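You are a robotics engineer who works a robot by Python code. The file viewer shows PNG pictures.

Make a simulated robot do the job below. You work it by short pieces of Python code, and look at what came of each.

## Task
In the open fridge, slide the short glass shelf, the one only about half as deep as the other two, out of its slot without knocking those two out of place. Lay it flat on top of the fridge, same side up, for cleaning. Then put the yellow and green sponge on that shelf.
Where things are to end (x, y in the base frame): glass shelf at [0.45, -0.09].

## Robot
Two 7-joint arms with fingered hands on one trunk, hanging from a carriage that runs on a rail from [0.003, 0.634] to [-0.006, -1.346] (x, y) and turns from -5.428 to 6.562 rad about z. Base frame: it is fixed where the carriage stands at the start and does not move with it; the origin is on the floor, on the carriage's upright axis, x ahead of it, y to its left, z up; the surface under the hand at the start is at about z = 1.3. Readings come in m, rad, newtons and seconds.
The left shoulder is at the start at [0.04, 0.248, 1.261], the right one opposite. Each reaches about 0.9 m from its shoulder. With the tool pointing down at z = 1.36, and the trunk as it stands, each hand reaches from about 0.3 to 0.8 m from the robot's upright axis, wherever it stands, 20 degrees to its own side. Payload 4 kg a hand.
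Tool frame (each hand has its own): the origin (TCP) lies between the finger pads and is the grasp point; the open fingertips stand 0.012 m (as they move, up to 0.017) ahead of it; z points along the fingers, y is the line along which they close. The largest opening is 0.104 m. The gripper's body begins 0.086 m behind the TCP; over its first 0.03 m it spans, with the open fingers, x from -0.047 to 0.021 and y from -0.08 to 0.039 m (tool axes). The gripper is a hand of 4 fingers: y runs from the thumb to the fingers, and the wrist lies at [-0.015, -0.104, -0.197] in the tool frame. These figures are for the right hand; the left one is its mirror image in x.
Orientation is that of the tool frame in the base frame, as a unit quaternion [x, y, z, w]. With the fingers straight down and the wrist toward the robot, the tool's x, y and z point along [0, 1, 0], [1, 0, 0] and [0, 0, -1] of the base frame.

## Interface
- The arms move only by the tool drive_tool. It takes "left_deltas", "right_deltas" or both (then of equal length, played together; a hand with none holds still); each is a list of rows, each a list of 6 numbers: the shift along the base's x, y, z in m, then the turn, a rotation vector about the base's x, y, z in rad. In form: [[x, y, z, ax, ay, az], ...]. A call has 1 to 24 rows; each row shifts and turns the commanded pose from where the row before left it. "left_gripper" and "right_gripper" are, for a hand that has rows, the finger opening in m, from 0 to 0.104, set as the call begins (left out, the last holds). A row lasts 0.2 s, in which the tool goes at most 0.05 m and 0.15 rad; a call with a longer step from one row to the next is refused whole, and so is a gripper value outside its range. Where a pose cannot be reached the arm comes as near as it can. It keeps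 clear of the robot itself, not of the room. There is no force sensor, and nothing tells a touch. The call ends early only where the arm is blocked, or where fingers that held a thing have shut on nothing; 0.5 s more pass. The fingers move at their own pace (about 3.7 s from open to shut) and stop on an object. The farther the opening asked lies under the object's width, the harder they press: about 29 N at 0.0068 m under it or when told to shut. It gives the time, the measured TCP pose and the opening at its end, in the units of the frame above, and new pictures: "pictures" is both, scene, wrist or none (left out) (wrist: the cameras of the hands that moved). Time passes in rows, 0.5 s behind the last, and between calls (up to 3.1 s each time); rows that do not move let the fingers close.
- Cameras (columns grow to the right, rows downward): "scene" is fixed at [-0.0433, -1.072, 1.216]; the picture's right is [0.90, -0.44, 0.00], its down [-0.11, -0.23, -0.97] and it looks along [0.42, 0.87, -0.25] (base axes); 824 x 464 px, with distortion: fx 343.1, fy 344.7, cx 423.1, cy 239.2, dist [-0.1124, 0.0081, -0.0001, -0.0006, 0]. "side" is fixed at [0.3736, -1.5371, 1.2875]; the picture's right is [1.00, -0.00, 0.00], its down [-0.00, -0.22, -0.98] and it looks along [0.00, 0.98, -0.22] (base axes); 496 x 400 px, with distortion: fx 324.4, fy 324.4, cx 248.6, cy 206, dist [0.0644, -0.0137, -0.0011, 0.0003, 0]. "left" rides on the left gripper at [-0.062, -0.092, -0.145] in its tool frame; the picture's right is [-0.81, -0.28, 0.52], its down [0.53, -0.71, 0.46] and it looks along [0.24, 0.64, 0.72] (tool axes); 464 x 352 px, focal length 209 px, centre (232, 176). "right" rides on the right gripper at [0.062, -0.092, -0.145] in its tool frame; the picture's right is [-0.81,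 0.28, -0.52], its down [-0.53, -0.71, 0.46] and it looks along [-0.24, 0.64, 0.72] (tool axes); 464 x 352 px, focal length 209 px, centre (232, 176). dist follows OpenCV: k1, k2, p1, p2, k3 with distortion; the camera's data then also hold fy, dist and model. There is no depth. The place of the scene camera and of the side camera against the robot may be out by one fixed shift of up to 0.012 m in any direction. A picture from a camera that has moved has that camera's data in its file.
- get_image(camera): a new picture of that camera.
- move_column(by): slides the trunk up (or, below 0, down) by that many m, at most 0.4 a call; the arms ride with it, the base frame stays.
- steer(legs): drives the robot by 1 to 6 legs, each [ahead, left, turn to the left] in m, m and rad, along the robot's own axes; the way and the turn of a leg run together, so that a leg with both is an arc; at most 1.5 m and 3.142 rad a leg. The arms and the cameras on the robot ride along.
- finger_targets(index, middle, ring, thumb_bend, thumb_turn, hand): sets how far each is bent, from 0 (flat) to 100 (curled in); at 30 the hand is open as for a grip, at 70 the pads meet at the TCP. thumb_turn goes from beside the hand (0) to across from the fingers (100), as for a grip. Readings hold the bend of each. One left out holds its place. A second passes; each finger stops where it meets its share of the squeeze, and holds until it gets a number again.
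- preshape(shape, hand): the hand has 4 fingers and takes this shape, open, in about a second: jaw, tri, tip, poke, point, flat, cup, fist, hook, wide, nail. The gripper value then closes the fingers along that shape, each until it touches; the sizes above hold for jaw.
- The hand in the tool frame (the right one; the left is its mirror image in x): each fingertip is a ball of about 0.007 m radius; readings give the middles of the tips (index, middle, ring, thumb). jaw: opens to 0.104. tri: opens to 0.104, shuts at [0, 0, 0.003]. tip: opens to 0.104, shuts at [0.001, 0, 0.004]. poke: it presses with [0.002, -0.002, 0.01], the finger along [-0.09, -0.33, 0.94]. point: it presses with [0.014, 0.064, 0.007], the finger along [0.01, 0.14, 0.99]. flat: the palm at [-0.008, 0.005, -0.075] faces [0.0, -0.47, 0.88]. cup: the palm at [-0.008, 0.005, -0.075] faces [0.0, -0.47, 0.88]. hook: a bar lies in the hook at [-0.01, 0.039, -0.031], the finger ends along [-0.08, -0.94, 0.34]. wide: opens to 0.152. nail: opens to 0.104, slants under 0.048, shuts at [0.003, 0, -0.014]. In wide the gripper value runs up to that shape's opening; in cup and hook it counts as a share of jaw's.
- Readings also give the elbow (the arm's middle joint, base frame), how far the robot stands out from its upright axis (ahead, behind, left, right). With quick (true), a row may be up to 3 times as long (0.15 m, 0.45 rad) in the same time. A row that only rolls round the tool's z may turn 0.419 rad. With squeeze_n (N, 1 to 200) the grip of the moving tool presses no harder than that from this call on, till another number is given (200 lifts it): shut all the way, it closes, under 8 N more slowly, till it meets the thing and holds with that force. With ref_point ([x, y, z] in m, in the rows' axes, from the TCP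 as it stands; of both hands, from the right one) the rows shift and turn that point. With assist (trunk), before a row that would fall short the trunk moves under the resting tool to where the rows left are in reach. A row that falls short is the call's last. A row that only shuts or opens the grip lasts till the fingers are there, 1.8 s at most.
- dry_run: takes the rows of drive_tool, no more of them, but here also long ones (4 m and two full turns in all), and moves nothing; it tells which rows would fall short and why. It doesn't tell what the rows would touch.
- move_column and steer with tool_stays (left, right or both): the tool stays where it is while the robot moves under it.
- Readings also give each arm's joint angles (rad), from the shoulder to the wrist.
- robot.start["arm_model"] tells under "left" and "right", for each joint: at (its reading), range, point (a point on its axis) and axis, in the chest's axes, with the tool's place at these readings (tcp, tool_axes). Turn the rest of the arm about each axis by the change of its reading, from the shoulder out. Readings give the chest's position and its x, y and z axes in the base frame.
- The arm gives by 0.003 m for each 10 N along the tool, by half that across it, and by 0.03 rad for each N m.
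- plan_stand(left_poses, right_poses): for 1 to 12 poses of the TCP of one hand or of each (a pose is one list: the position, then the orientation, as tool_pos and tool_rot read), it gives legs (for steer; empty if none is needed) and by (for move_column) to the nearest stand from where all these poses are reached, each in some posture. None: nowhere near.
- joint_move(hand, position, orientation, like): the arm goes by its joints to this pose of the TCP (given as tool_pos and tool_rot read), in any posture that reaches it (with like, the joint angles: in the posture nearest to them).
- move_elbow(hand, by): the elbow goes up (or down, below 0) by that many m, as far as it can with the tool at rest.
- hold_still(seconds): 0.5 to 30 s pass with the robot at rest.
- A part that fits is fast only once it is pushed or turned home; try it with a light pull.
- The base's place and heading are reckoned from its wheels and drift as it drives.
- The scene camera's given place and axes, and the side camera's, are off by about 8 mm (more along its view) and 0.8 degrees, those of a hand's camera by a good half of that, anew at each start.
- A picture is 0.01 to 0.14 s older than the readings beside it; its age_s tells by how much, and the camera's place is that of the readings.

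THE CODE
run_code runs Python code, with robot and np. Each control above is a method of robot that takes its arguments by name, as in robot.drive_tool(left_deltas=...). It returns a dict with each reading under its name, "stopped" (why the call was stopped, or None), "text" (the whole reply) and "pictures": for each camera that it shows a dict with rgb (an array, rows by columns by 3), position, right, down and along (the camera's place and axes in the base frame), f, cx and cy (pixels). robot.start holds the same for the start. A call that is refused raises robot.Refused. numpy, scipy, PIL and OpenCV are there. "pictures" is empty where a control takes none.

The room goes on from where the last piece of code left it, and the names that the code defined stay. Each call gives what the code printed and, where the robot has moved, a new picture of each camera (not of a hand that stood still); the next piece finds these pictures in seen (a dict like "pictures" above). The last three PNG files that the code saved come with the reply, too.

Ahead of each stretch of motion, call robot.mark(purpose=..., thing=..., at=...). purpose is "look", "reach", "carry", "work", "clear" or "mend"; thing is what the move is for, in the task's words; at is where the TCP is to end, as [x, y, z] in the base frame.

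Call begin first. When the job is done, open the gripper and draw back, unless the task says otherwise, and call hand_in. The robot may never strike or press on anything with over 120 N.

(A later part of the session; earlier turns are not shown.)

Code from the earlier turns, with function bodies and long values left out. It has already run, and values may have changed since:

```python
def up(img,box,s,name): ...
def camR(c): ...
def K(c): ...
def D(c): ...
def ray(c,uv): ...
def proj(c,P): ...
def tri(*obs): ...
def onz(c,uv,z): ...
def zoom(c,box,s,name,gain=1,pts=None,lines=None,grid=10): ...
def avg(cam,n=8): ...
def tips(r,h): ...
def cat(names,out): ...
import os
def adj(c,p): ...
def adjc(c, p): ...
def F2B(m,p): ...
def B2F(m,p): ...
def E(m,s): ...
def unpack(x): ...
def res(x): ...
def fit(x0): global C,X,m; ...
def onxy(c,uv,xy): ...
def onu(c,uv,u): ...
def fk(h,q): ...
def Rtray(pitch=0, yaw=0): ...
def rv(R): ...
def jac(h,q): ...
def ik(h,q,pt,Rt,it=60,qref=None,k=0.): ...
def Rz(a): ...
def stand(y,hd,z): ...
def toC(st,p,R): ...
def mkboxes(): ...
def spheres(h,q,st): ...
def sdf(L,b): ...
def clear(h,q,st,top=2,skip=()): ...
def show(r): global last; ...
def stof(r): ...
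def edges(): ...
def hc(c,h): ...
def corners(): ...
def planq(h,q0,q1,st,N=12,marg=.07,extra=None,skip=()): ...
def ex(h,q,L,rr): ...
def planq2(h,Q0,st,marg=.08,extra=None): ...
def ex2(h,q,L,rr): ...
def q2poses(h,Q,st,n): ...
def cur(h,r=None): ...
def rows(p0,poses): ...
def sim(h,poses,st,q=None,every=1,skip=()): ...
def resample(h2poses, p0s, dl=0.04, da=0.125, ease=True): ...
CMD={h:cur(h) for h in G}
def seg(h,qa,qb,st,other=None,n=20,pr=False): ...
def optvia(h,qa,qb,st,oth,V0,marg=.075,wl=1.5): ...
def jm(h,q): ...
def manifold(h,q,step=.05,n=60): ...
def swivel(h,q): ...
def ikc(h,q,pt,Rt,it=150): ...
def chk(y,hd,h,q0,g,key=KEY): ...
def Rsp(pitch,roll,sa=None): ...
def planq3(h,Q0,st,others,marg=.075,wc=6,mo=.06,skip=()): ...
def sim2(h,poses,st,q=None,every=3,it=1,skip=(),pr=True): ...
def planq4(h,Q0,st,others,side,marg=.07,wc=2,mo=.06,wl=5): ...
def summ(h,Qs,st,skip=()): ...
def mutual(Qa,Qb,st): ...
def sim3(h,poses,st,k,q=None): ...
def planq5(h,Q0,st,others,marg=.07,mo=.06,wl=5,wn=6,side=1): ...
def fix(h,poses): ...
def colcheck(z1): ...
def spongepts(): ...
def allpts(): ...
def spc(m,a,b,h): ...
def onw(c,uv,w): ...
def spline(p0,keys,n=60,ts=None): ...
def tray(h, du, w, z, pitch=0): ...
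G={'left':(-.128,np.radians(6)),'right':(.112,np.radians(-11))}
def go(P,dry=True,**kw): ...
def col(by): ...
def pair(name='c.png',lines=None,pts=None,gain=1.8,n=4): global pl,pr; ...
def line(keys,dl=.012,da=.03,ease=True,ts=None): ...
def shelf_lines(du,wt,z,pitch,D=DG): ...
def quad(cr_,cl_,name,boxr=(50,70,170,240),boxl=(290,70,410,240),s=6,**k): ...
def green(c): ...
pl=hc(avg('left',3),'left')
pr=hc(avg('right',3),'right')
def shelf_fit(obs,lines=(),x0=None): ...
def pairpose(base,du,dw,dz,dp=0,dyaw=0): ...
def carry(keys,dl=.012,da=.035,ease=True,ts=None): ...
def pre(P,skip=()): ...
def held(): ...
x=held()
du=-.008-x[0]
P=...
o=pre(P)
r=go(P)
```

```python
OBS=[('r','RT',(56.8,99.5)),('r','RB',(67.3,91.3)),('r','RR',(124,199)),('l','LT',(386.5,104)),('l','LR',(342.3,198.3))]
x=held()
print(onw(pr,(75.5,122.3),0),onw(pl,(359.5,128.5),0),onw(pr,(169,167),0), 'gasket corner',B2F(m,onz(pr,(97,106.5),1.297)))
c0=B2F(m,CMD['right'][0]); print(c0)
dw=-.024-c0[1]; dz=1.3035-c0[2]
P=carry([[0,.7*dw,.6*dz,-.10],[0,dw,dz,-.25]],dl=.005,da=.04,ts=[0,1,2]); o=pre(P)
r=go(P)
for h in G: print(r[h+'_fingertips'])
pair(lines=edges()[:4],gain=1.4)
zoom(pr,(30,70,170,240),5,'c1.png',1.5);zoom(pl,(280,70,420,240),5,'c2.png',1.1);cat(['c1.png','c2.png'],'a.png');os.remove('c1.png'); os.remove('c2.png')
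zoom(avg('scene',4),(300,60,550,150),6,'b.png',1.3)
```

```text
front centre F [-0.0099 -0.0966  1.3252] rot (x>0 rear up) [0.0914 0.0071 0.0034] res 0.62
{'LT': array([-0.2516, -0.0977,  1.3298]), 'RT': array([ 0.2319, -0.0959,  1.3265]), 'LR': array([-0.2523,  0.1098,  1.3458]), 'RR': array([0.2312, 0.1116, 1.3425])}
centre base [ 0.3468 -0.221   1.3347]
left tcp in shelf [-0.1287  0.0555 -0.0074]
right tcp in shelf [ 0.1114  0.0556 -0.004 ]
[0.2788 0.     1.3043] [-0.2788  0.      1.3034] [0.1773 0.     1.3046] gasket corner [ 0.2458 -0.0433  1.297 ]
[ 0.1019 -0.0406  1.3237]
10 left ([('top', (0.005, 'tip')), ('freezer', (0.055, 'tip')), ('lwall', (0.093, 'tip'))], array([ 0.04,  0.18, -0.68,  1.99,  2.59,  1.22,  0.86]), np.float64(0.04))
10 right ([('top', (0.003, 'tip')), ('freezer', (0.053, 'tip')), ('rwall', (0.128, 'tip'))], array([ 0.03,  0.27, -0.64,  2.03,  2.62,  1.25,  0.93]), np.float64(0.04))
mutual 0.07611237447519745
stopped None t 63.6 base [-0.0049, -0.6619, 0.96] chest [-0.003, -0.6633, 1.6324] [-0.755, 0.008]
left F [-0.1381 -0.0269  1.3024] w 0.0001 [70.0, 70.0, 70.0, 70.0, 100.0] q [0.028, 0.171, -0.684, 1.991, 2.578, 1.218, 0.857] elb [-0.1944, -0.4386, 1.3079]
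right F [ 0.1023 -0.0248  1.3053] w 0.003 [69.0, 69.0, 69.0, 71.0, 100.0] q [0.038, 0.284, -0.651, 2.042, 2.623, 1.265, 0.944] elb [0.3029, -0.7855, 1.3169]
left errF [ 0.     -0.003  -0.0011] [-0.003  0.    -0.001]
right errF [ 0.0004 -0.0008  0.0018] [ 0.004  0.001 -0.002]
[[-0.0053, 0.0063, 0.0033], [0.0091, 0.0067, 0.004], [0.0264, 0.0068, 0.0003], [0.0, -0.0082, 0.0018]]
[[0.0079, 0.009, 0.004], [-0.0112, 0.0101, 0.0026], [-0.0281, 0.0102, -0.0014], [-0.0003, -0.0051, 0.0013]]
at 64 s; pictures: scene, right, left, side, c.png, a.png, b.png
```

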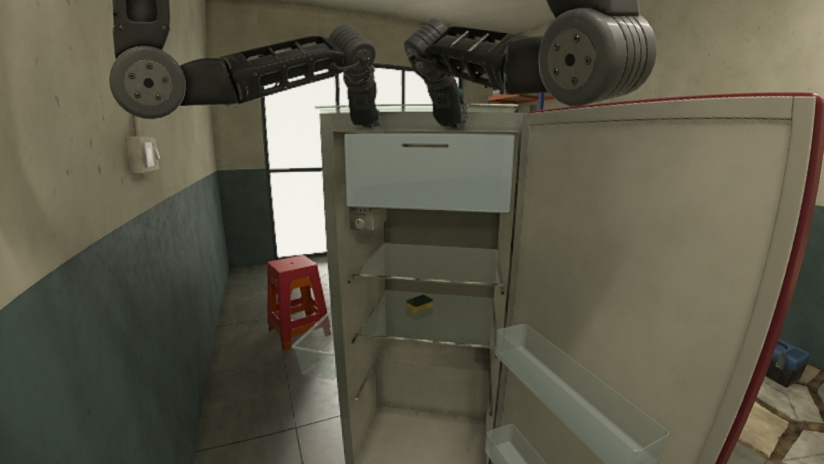

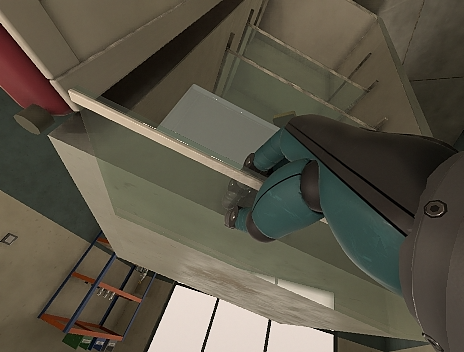

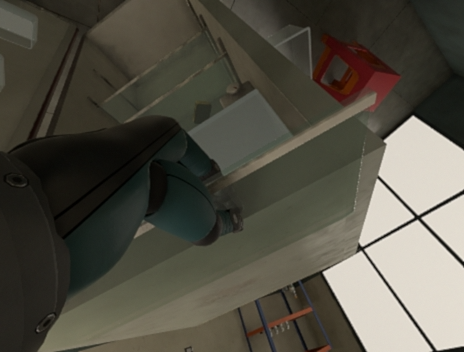

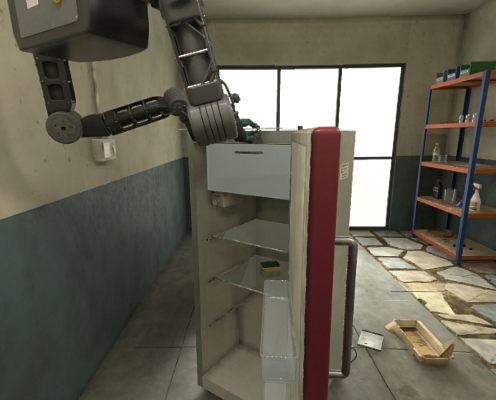

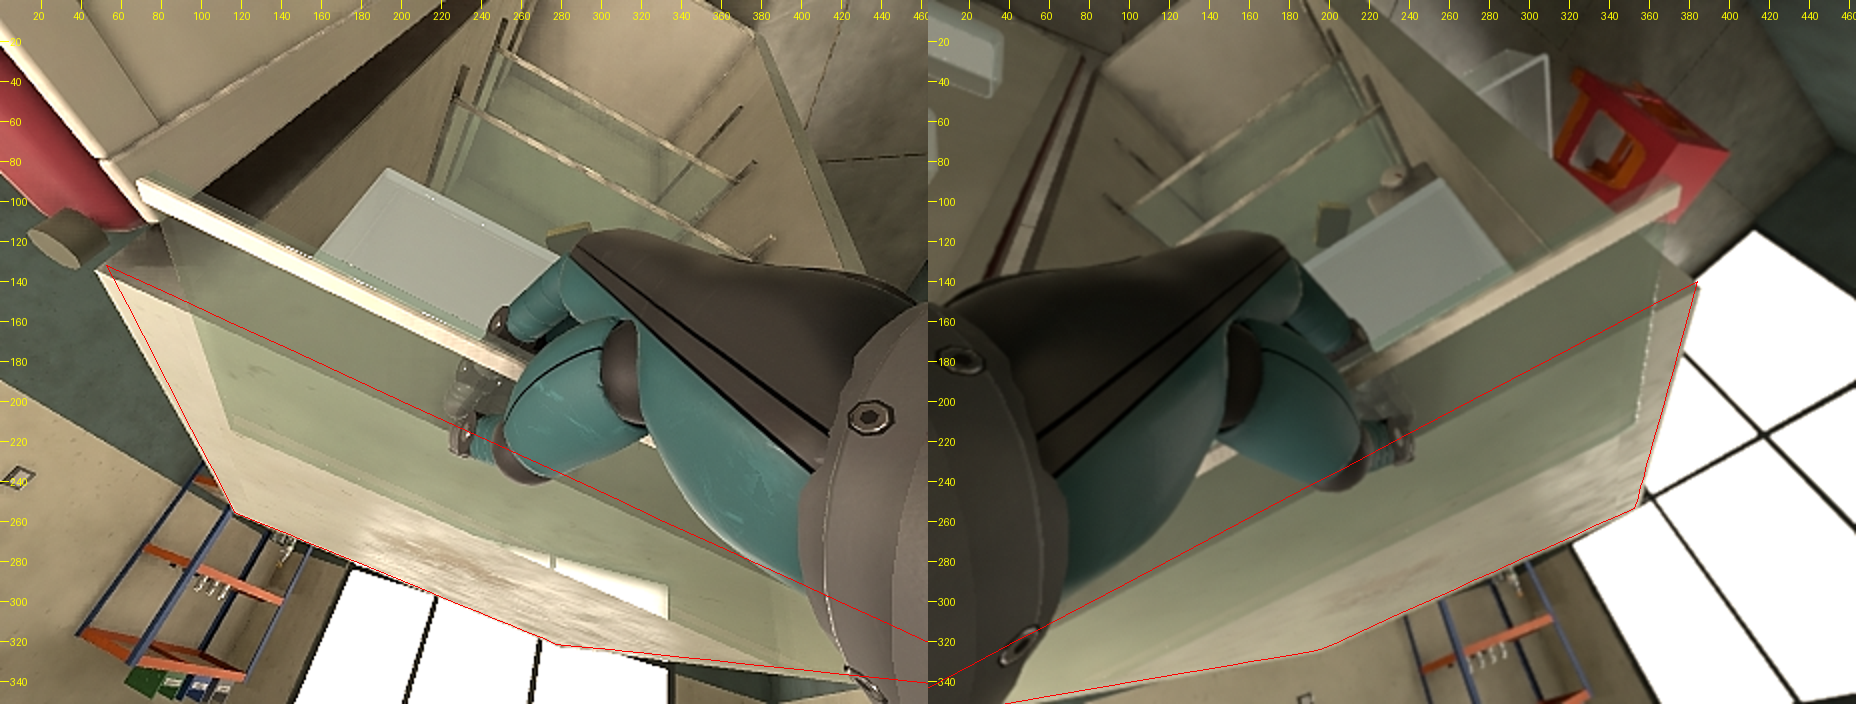

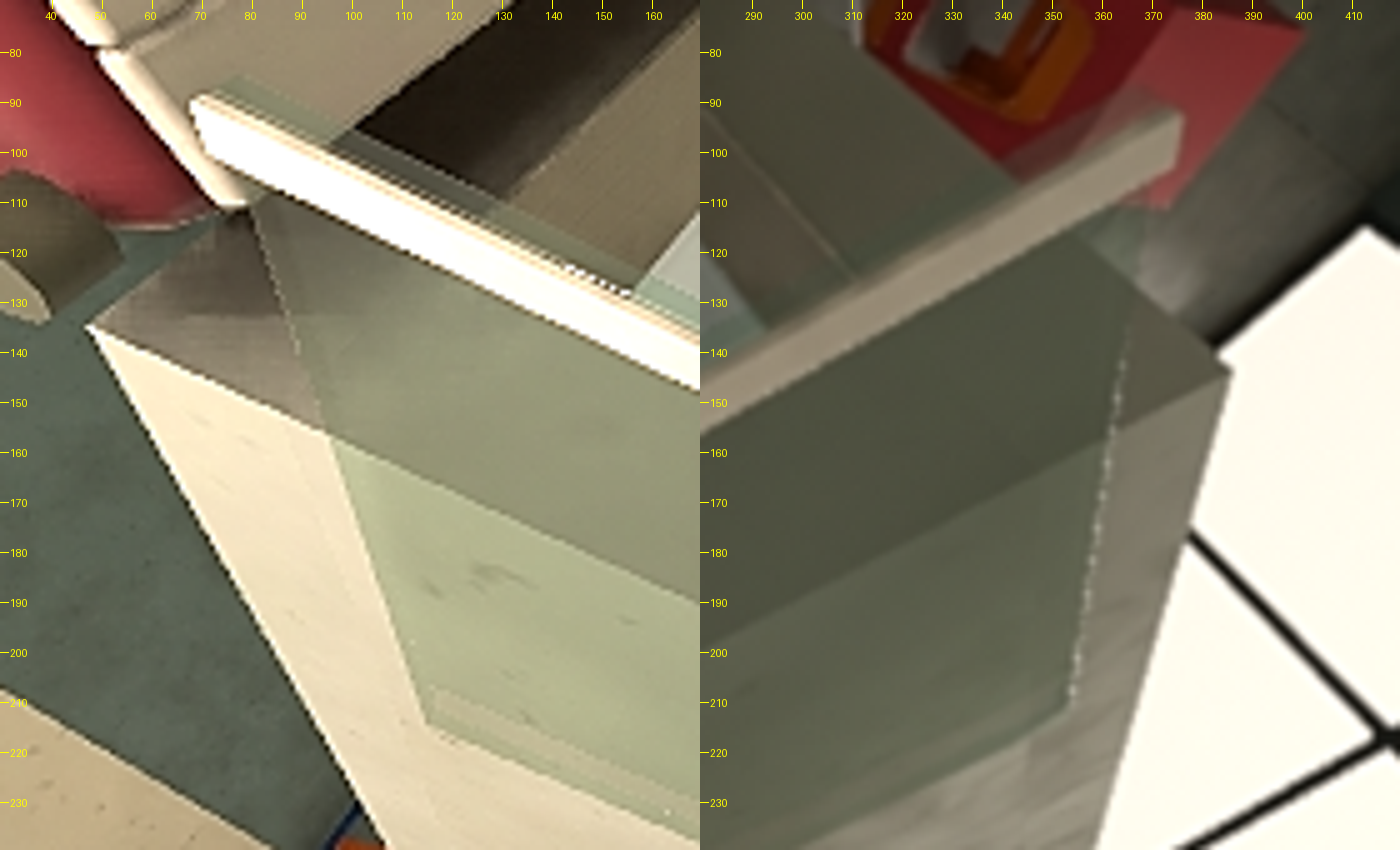

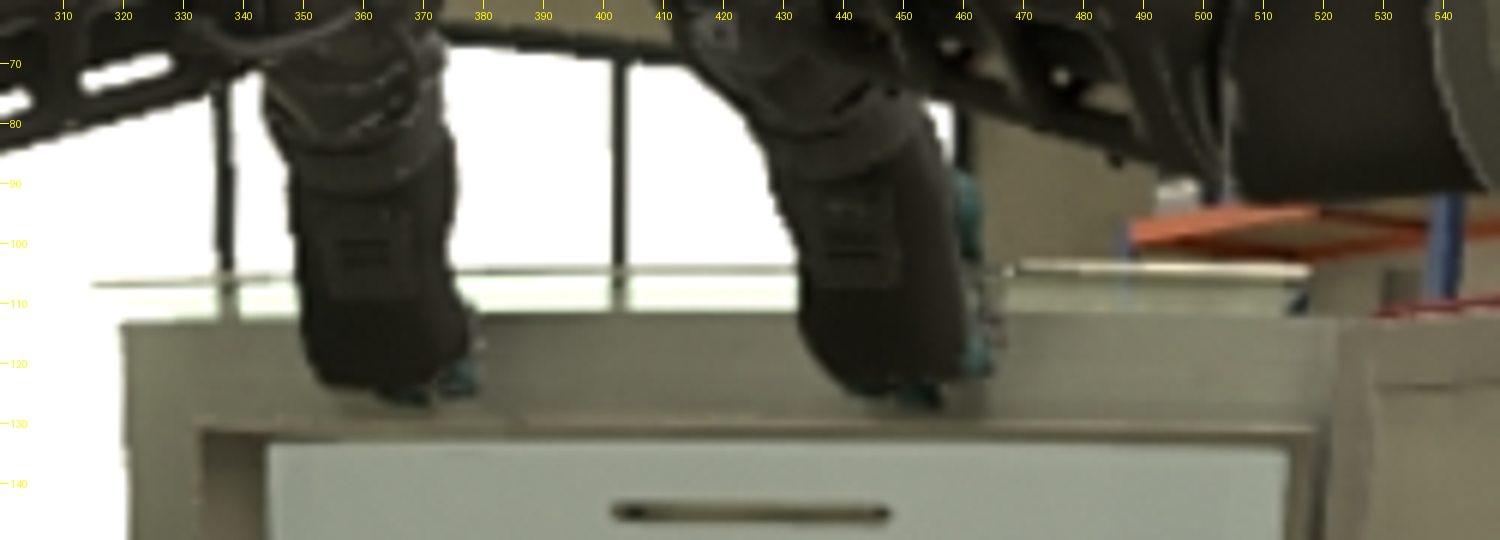

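```python
OBS=[('r','RT',(67.3,90)),('r','RB',(76.5,84)),('r','RR',(114.7,214.3)),('l','LT',(376.3,92.5)),('l','LB',(367.3,86)),('l','LR',(353.7,211.5))]
x=held()
print(onw(pr,(46.3,134.7),0),onw(pl,(386.3,143.5),0),onw(pr,(169,190),0),onw(pl,(280,198.5),0))
for h in G: print(B2F(m,tips(last,h)))
```

```text
front centre F [-0.009  -0.0803  1.3103] rot (x>0 rear up) [-0.0084  0.0018  0.0039] res 0.98
{'LT': array([-0.2508, -0.0813,  1.3138]), 'RT': array([ 0.2327, -0.0794,  1.3129]), 'LR': array([-0.2516,  0.1269,  1.309 ]), 'RR': array([0.2319, 0.1288, 1.3081])}
centre base [ 0.357  -0.2078  1.3094]
left tcp in shelf [-0.1288  0.054  -0.0077]
right tcp in shelf [ 0.1116  0.0551 -0.0044]
[0.281  0.     1.3051] [-0.2783  0.      1.3037] [0.1655 0.     1.3045] [-0.1782  0.      1.303 ]
[[-0.1437 -0.0238  1.2963]
 [-0.1294 -0.0216  1.296 ]
 [-0.1118 -0.0235  1.2958]
 [-0.1382 -0.0256  1.3107]]
[[ 0.1108 -0.0219  1.2965]
 [ 0.0918 -0.0195  1.2955]
 [ 0.0745 -0.0201  1.2954]
 [ 0.1023 -0.0238  1.3105]]
at 64 s; pictures: none, as the robot has not moved
```

```python
robot.mark(purpose='carry',thing='short glass shelf',at=[float(v) for v in F2B(m,[.11,.085,1.39])])
for h in G:
    r=robot.preshape(shape='wide',hand=h); show(r); print(r[h+'_fingertips'])
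pair(gain=1.4)
zoom(avg('scene',4),(300,60,550,160),5,'c1.png',1.5);zoom(avg('side',4),(190,100,290,180),7,'c2.png',1.5);cat(['c1.png','c2.png'],'a.png');os.remove('c1.png'); os.remove('c2.png')
```

```text
stopped None t 64.5 base [-0.0049, -0.6619, 0.96] chest [-0.0029, -0.6632, 1.6324] [-0.755, 0.008]
left F [-0.1378 -0.0272  1.3025] w 0.1456 [16.0, 19.0, 16.0, 0.0, 100.0] q [0.026, 0.173, -0.684, 1.993, 2.576, 1.213, 0.86] elb [-0.1954, -0.4394, 1.3126]
right F [ 0.1028 -0.024   1.3044] w 0.0029 [69.0, 69.0, 69.0, 71.0, 100.0] q [0.037, 0.284, -0.651, 2.04, 2.621, 1.265, 0.946] elb [0.3029, -0.7855, 1.3169]
[[-0.0067, 0.0813, -0.0127], [0.0119, 0.0783, -0.0104], [0.028, 0.0798, -0.0134], [0.0001, -0.0791, -0.0111]]
stopped None t 65.5 base [-0.0049, -0.6619, 0.96] chest [-0.0028, -0.663, 1.6324] [-0.755, 0.008]
left F [-0.1381 -0.0271  1.3022] w 0.1517 [14.0, 16.0, 13.0, 0.0, 100.0] q [0.024, 0.173, -0.684, 1.993, 2.578, 1.211, 0.86] elb [-0.1954, -0.4394, 1.3126]
right F [ 0.1005 -0.0248  1.3051] w 0.145 [18.0, 19.0, 16.0, 0.0, 100.0] q [0.037, 0.288, -0.651, 2.042, 2.628, 1.258, 0.941] elb [0.3051, -0.783, 1.317]
[[0.0071, 0.078, -0.0115], [-0.0112, 0.0781, -0.0098], [-0.0283, 0.0792, -0.0141], [-0.0007, -0.0797, -0.0121]]
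at 66 s; pictures: scene, right, left, side, c.png, a.png
```

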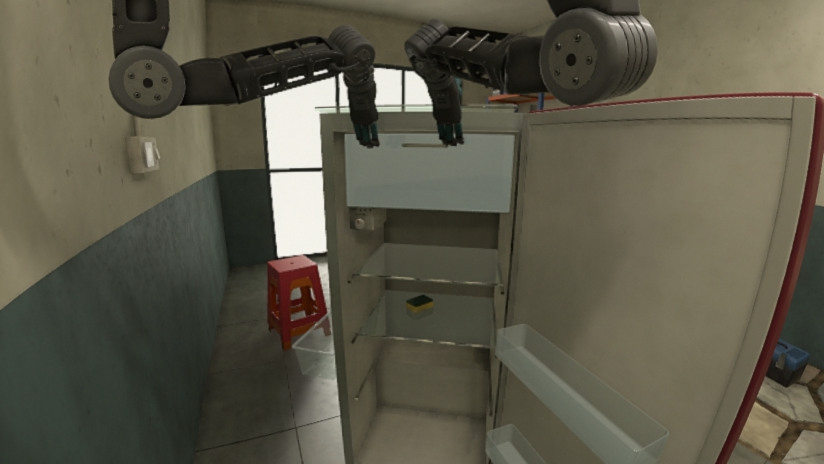

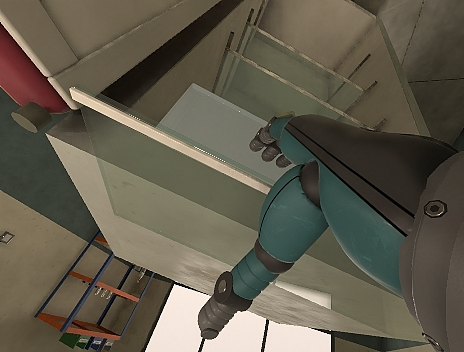

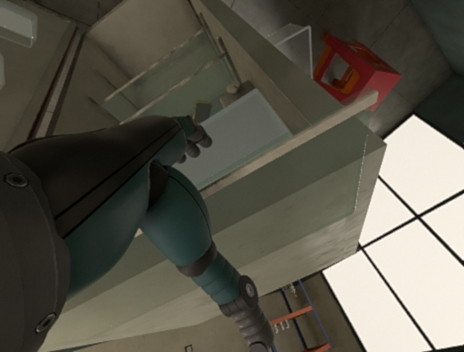

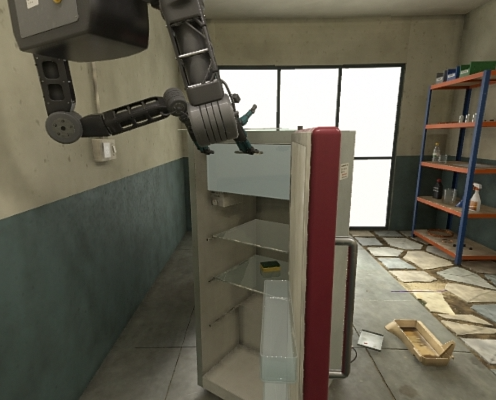

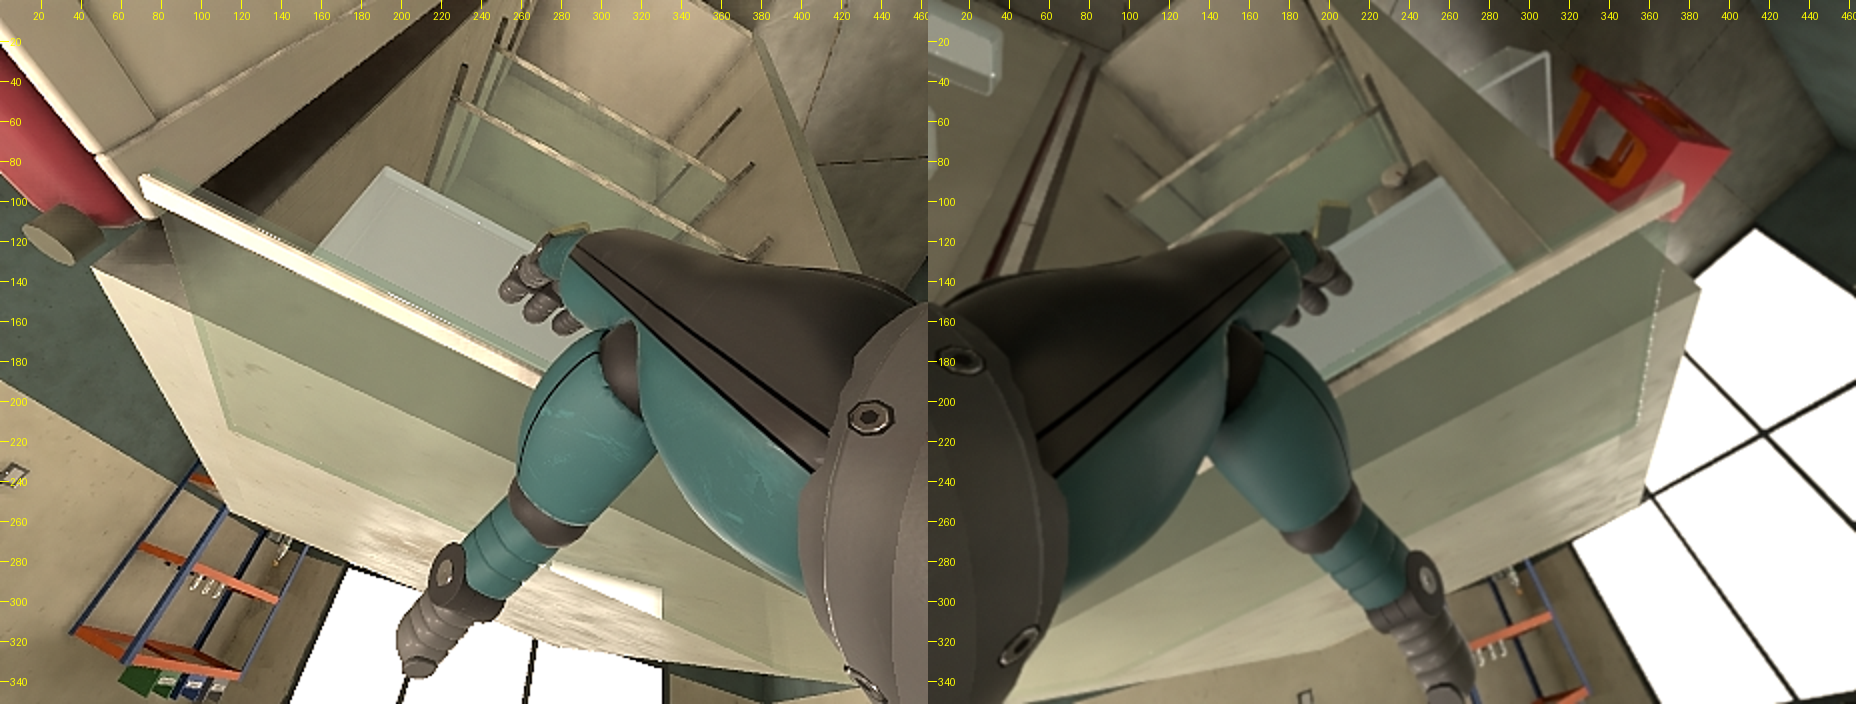

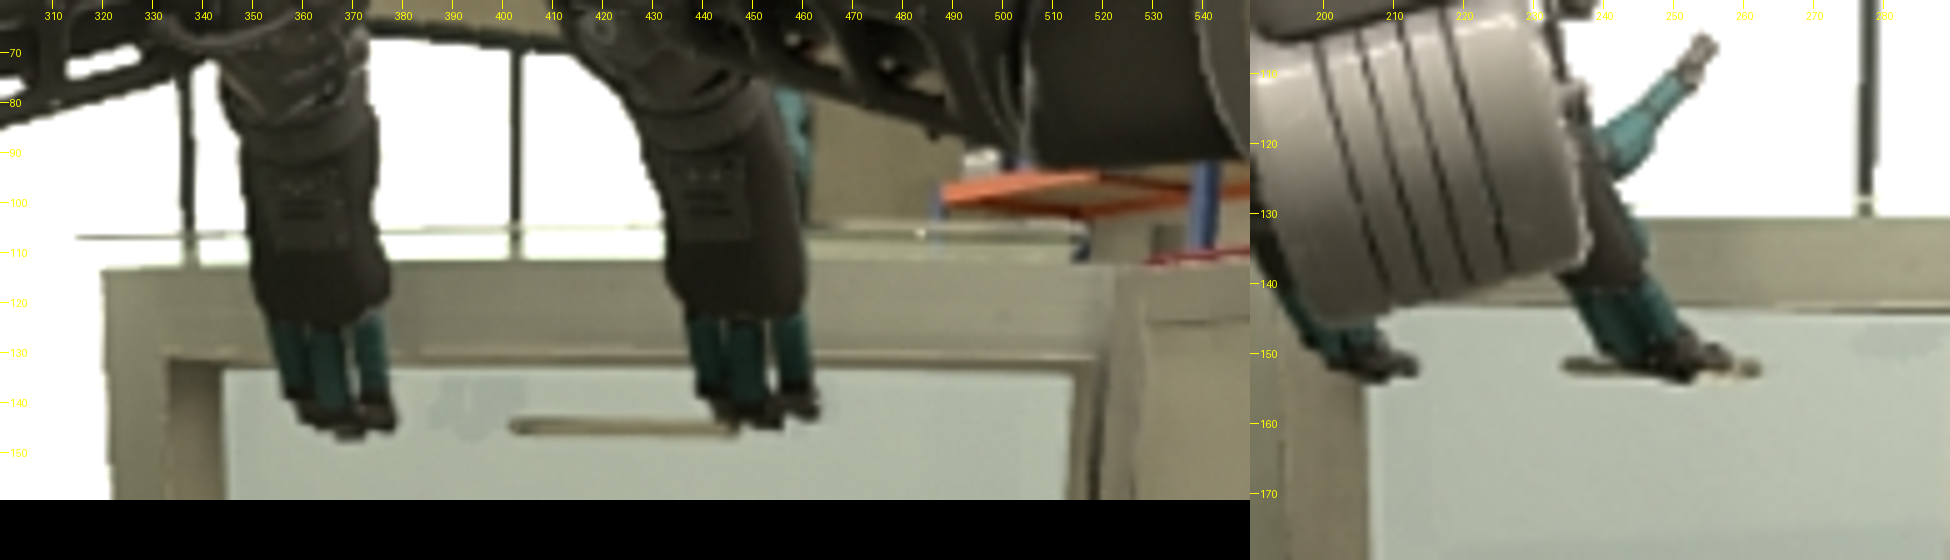

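```python
g=robot.get_image(camera='side'); print({k:v for k,v in g.items() if 'finger' in k})
TIP={'left':np.array([.011,.082,-.013]),'right':np.array([-.011,.082,-.013])}
if 'left_fingertips' in g:
    for h in G: TIP[h]=np.mean(g[h+'_fingertips'][:3],0)
print(TIP)
GY={'left':np.radians(9),'right':np.radians(-13)}; GU={'left':-.135,'right':.105}
def push(h,du,w,z,pitch):
    R=Rtray(pitch,GY[h]).as_matrix(); return F2B(m,[GU[h]+du,w,z])-R@TIP[h],R
keys=[(0,-.082,1.255,.03),(0,-.101,1.287,.08),(0,-.097,1.305,.1),(0,-.085,1.3055,.1),(.004,-.02,1.3085,.16)]
P=resample({h:spline(CMD[h],[push(h,*k) for k in keys],ts=[0,5,9,11,12.5,19]) for h in G},CMD,dl=.012,da=.05); o=pre(P)
for h in G: print(o[h].max(0),o[h].min(0))
print(np.array([B2F(m,p+R@TIP['left']) for p,R in P['left']]))
print(robot.dry_run(**{h+'_deltas':rows(CMD[h],P[h]) for h in G})['text'])
```

```text
{}
{'left': array([ 0.011,  0.082, -0.013]), 'right': array([-0.011,  0.082, -0.013])}
19 left ([('top', (0.014, 'tip')), ('freezer', (0.063, 'tip')), ('lwall', (0.089, 'tip'))], array([ 0.26, -0.  , -0.55,  2.03,  2.79,  1.65,  0.6 ]), np.float64(0.05))
19 right ([('top', (0.012, 'tip')), ('freezer', (0.061, 'tip')), ('rwall', (0.11, 'tip')), ('door', (0.112, 'tip'))], array([ 0.23,  0.1 , -0.45,  2.1 ,  2.86,  1.66,  0.6 ]), np.float64(0.05))
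mutual 0.07752411361318837
[ 0.2586  0.1788 -0.5514  2.2762  2.7893  1.6541  0.8511] [-0.0139 -0.0017 -0.6935  2.0051  2.5856  1.2295  0.5971]
[ 0.2294  0.3042 -0.4529  2.3458  2.8623  1.6776  0.9371] [-0.0206  0.104  -0.6507  2.0488  2.6288  1.2723  0.5985]
[[-0.1266 -0.0344  1.2227]
 [-0.1282 -0.0416  1.2263]
 [-0.1304 -0.0518  1.2318]
 [-0.1324 -0.0618  1.238 ]
 [-0.1341 -0.0715  1.2451]
 [-0.135  -0.0807  1.2536]
 [-0.1351 -0.0887  1.2631]
 [-0.1351 -0.0958  1.2732]
 [-0.135  -0.1005  1.2843]
 [-0.135  -0.1004  1.2959]
 [-0.135  -0.0957  1.3051]
 [-0.135  -0.0844  1.3055]
 [-0.1347 -0.0738  1.3061]
 [-0.1342 -0.0632  1.3067]
 [-0.1335 -0.0526  1.3072]
 [-0.1328 -0.042   1.3077]
 [-0.1319 -0.0313  1.3081]
 [-0.1313 -0.0238  1.3084]
 [-0.131  -0.02    1.3085]]
every row is in reach
left fingertips at the last pose, as now bent (base frame): [[0.216, -0.169, 1.307], [0.231, -0.175, 1.307], [0.244, -0.186, 1.308], [0.232, -0.148, 1.472]]
right fingertips at the last pose, as now bent (base frame): [[0.44, -0.325, 1.311], [0.43, -0.311, 1.311], [0.415, -0.303, 1.31], [0.453, -0.302, 1.472]]
at 66 s; pictures: scene, side
```

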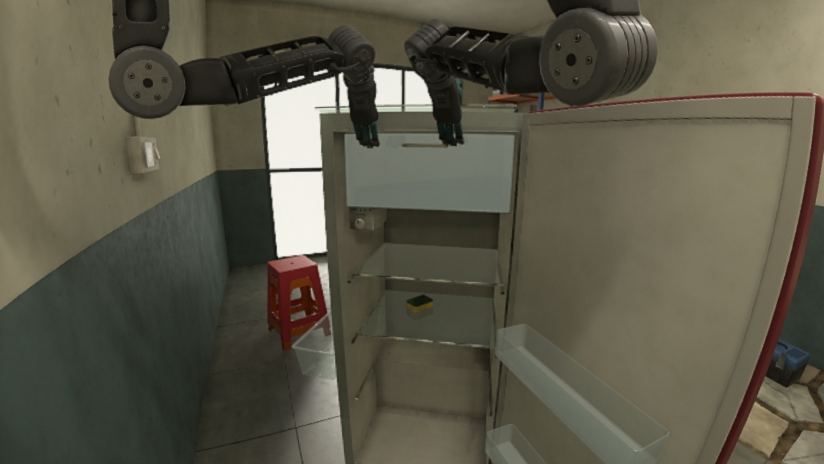

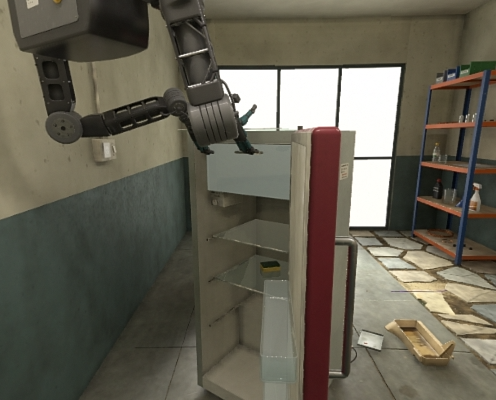

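```python
GY={'left':np.radians(13),'right':np.radians(-19)}; GU={'left':-.14,'right':.122}
keys=[(0,-.083,1.255,.03),(0,-.104,1.287,.08),(0,-.100,1.305,.1),(0,-.088,1.3055,.1),(.004,-.02,1.3085,.15)]
P=resample({h:spline(CMD[h],[push(h,*k) for k in keys],ts=[0,5,9,11,12.5,19]) for h in G},CMD,dl=.012,da=.05); o=pre(P)
st=stof(last)
for h in G: print(sim3(h,spline(P[h][-1],[push(h,.009,.06,1.3085,.15)],8),st,.055,o[h][-1])[-1])
robot.mark(purpose='work',thing='short glass shelf',at=[float(v) for v in push('right',.009,.06,1.3085,.15)[0]])
r=go(P)
for h in G: print(r[h+'_fingertips'],B2F(m,tips(r,h)))
pair(gain=1.4)
zoom(avg('scene',4),(300,40,550,140),5,'c1.png',1.5);zoom(avg('side',4),(190,80,290,160),7,'c2.png',1.2);cat(['c1.png','c2.png'],'a.png');os.remove('c1.png'); os.remove('c2.png')
```

```text
20 left ([('top', (0.014, 'tip')), ('freezer', (0.062, 'tip')), ('lwall', (0.084, 'tip'))], array([ 0.24, -0.04, -0.54,  2.02,  2.71,  1.65,  0.62]), np.float64(0.06))
20 right ([('top', (0.012, 'tip')), ('freezer', (0.06, 'tip')), ('rwall', (0.092, 'tip')), ('door', (0.094, 'tip'))], array([ 0.24,  0.11, -0.45,  2.1 ,  2.81,  1.69,  0.67]), np.float64(0.06))
mutual 0.07742029768138556
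[ 0.4295 -0.0882 -0.472   1.7402  2.7731  1.5497  0.6205]
[ 0.4132  0.0665 -0.3958  1.8226  2.8622  1.5797  0.649 ]
stopped None t 71.0 base [-0.0049, -0.6619, 0.96] chest [-0.0029, -0.6632, 1.6327] [-0.755, 0.008]
left F [-0.1538  0.0005  1.386 ] w 0.1518 [14.0, 15.0, 13.0, 0.0, 100.0] q [0.246, -0.023, -0.562, 2.023, 2.712, 1.656, 0.646] elb [-0.106, -0.4123, 1.3263]
right F [0.145  0.0001 1.3889] w 0.1519 [14.0, 16.0, 12.0, 0.0, 100.0] q [0.216, 0.086, -0.431, 2.105, 2.789, 1.676, 0.642] elb [0.2951, -0.6998, 1.3208]
left errF [-0.0014 -0.0015 -0.0016] [0.003 0.003 0.002]
right errF [ 0.0005 -0.      0.0013] [0.001 0.002 0.004]
[[-0.0065, 0.0829, -0.0139], [0.0111, 0.0847, -0.0141], [0.0276, 0.0826, -0.0172], [0.0003, -0.084, -0.0143]] [[-0.1545 -0.0261  1.306 ]
 [-0.1372 -0.0226  1.3042]
 [-0.1205 -0.0215  1.3067]
 [-0.1529 -0.0013  1.4712]]
[[0.0062, 0.0828, -0.0158], [-0.0108, 0.0834, -0.0138], [-0.0273, 0.0836, -0.0168], [0.0004, -0.0844, -0.015]] [[ 0.1418 -0.0283  1.3094]
 [ 0.1263 -0.0211  1.3085]
 [ 0.1097 -0.0186  1.3088]
 [ 0.1448 -0.0021  1.4746]]
at 71 s; pictures: scene, right, left, side, c.png, a.png
```

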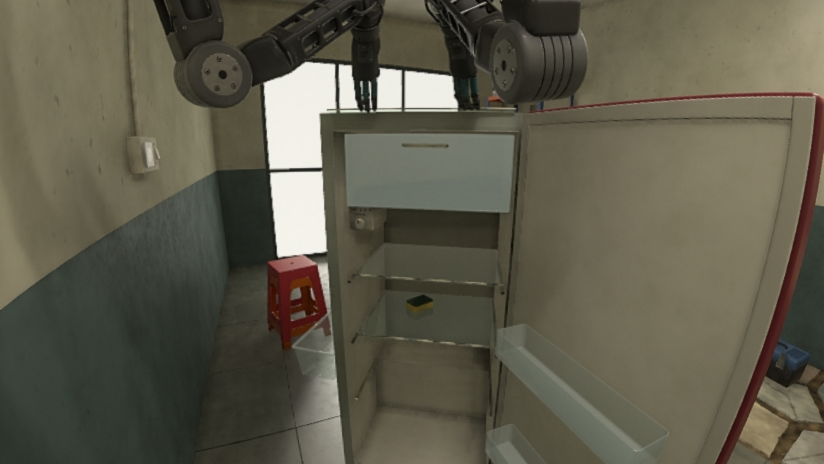

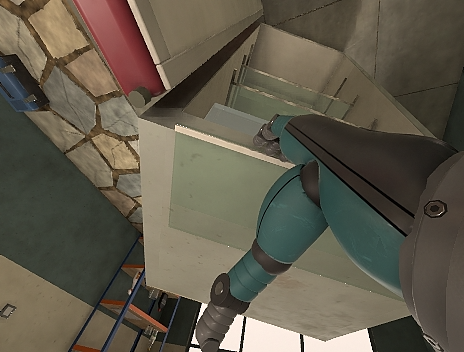

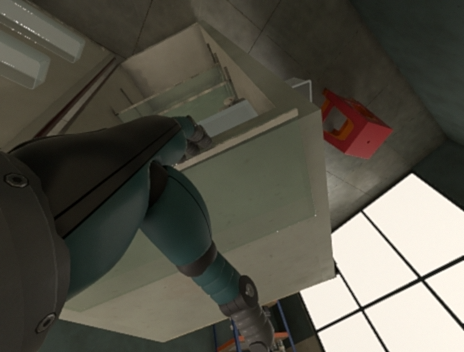

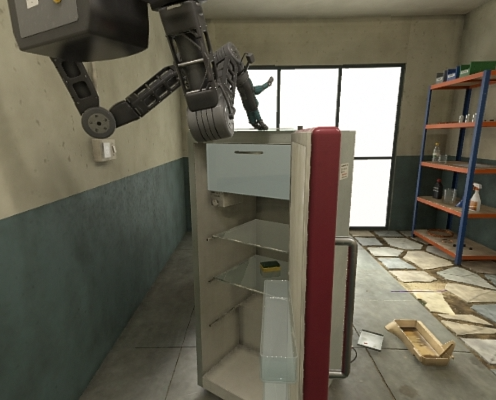

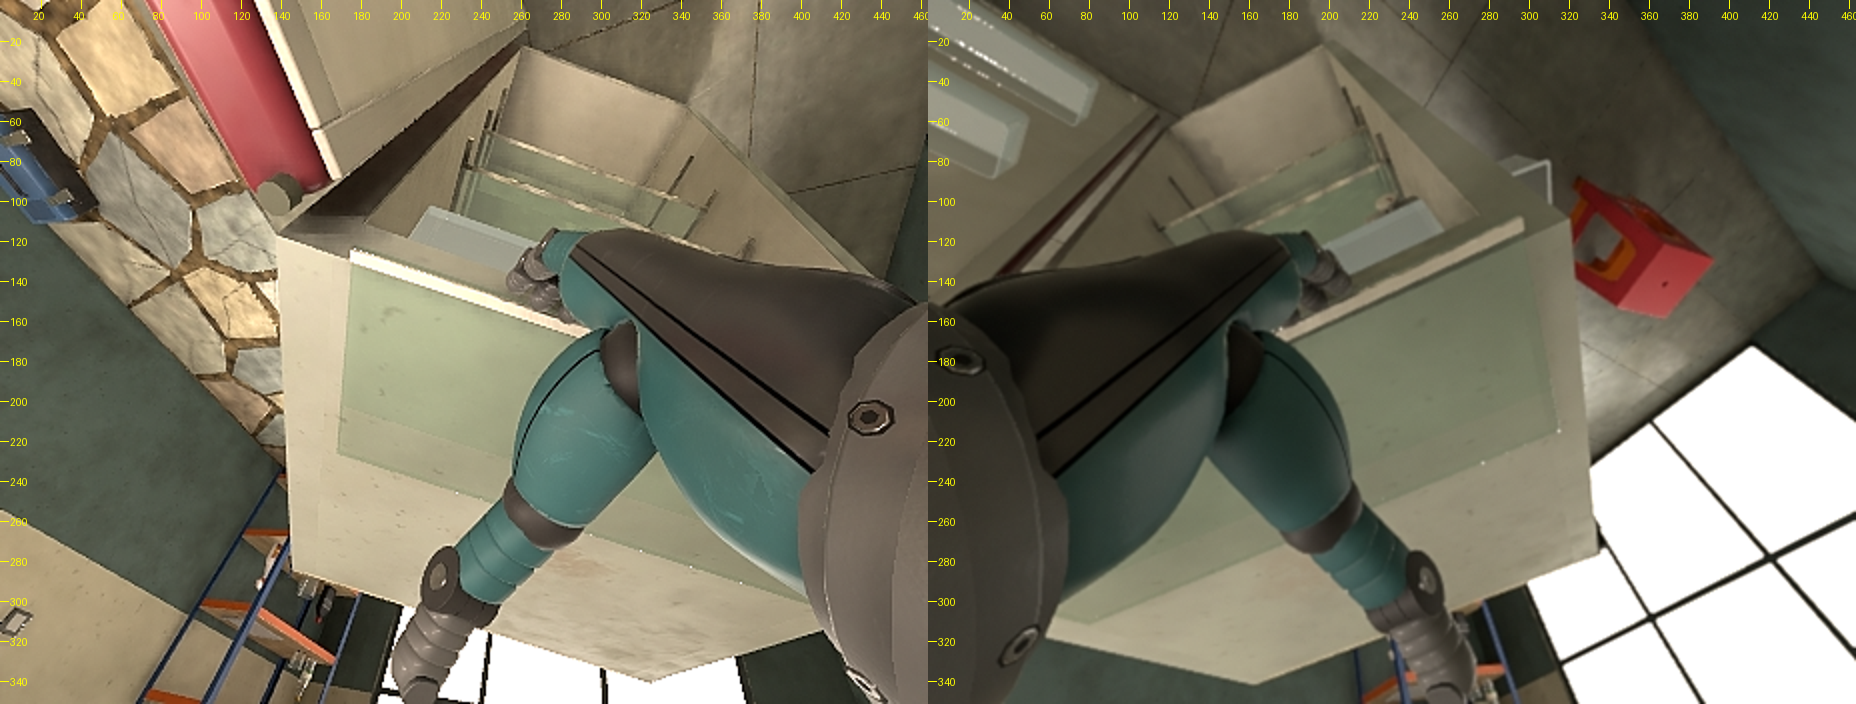

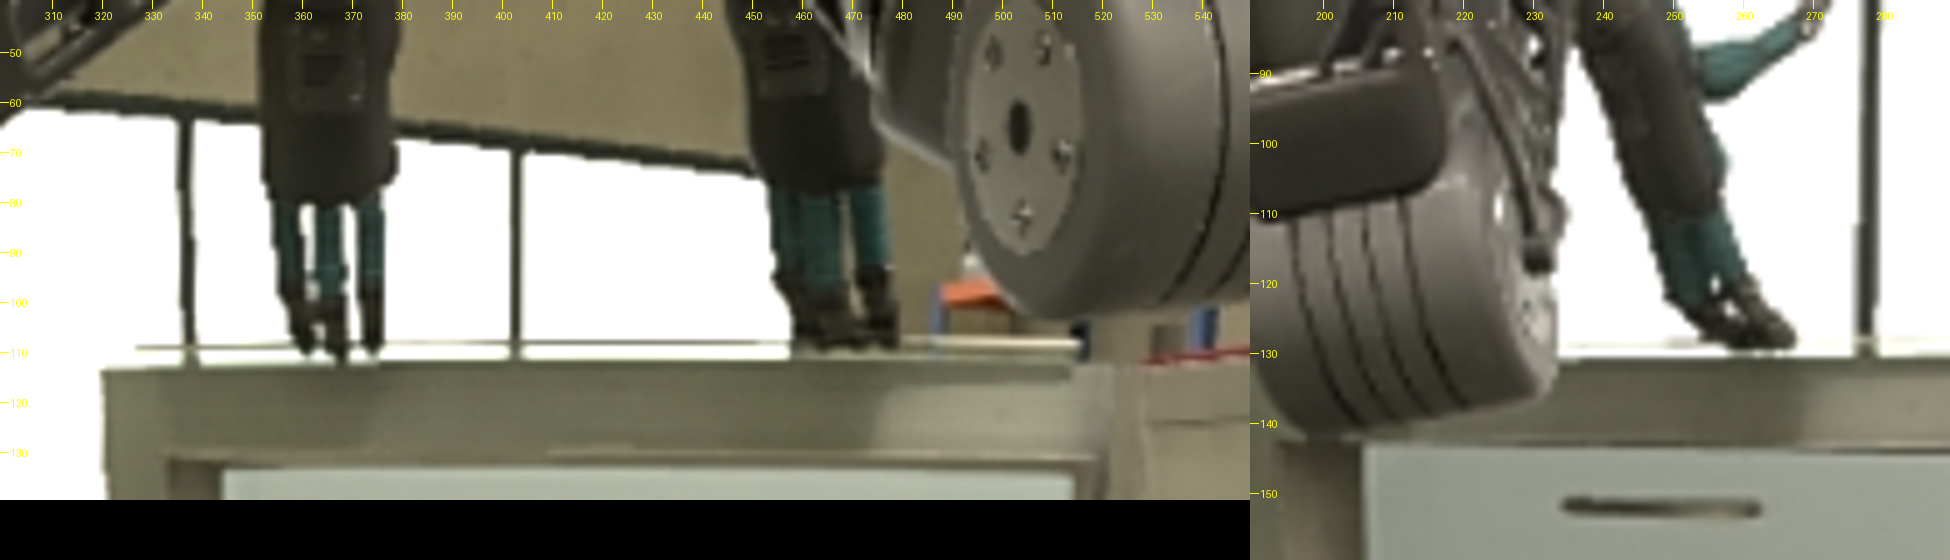

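```python
x=shelf_fit([(pr,'RT',(174.5,124.5)),(pr,'RR',(168,226)),(pl,'LT',(297.5,108)),(pl,'LR',(315,215)),(pl,'RR',(80,311))],x0=[0,-.012,1.31,0,0,0])
print('top corners',B2F(m,onz(pr,(137,116.5),1.304)),B2F(m,onz(pl,(321,108),1.304)))
gF=B2F(m,[.45,-.09,1.3]); du=gF[0]-x[0]; dw=gF[1]-.104-x[1]; print(du,dw)
assert abs(du)<.015 and .07<dw<.095
RF=Rz(m['yaw']); dzs={'left':.003,'right':0.}
P=resample({h:spline(CMD[h],[(CMD[h][0]+RF@[du*.12,.01,dzs[h]],CMD[h][1]),(CMD[h][0]+RF@[du,dw,dzs[h]],CMD[h][1])],ts=[0,1,8]) for h in G},CMD,dl=.012); pre(P)
r=go(P)
for h in G: print(B2F(m,tips(r,h)))
def goal_lines(z=1.309):
    Pq=F2B(m,np.array([[-m['Ws'],-.104,0],[m['Ws'],-.104,0],[m['Ws'],.104,0],[-m['Ws'],.104,0]])+[gF[0],gF[1],z]); return [(Pq[i],Pq[(i+1)%4]) for i in range(4)]
pair(gain=1.4,pts=np.array([a for a,b in goal_lines()]))
```

```text
front centre F [-0.0077 -0.0144  1.3093] rot (x>0 rear up) [-0.0033  0.0107  0.0252] res 1.5
{'LT': array([-0.2494, -0.0205,  1.3149]), 'RT': array([ 0.2339, -0.0083,  1.3097]), 'LR': array([-0.2547,  0.1876,  1.3112]), 'RR': array([0.2287, 0.1998, 1.306 ])}
centre base [ 0.3939 -0.1532  1.309 ]
left tcp in shelf [-0.1464  0.0184  0.0752]
right tcp in shelf [0.1522 0.0104 0.0813]
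top corners [0.2811 0.001  1.304 ] [-0.2799 -0.0013  1.304 ]
0.007151623234190583 0.08399783496781837
10 left ([('top', (0.021, 'tip')), ('freezer', (0.063, 'tip')), ('lwall', (0.084, 'tip'))], array([ 0.45, -0.09, -0.48,  1.72,  2.78,  1.55,  0.63]), np.float64(0.04))
10 right ([('top', (0.02, 'tip')), ('freezer', (0.06, 'tip')), ('rwall', (0.085, 'tip'))], array([ 0.41,  0.05, -0.37,  1.81,  2.85,  1.57,  0.63]), np.float64(0.04))
mutual 0.09339950596872648
stopped None t 73.5 base [-0.0049, -0.6619, 0.96] chest [-0.0029, -0.6633, 1.6327] [-0.755, 0.008]
left F [-0.146   0.0824  1.3896] w 0.1517 [14.0, 16.0, 13.0, 0.0, 100.0] q [0.482, -0.014, -0.548, 1.73, 2.843, 1.576, 0.707] elb [-0.0682, -0.3583, 1.3566]
right F [0.1523 0.0829 1.3882] w 0.1519 [14.0, 16.0, 13.0, 0.0, 100.0] q [0.407, 0.051, -0.368, 1.824, 2.855, 1.571, 0.62] elb [0.3155, -0.6456, 1.3462]
left errF [-0.0008 -0.0035 -0.001 ] [0.003 0.003 0.002]
right errF [ 0.0005 -0.0013  0.0006] [-0.001  0.002  0.007]
[[-0.1466  0.0558  1.3096]
 [-0.1295  0.0613  1.3095]
 [-0.1137  0.0602  1.3094]
 [-0.1451  0.0807  1.4748]]
[[0.1491 0.0543 1.3087]
 [0.1342 0.0623 1.3077]
 [0.1165 0.0645 1.3089]
 [0.1521 0.0807 1.4739]]
at 74 s; pictures: scene, right, left, side, c.png
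```

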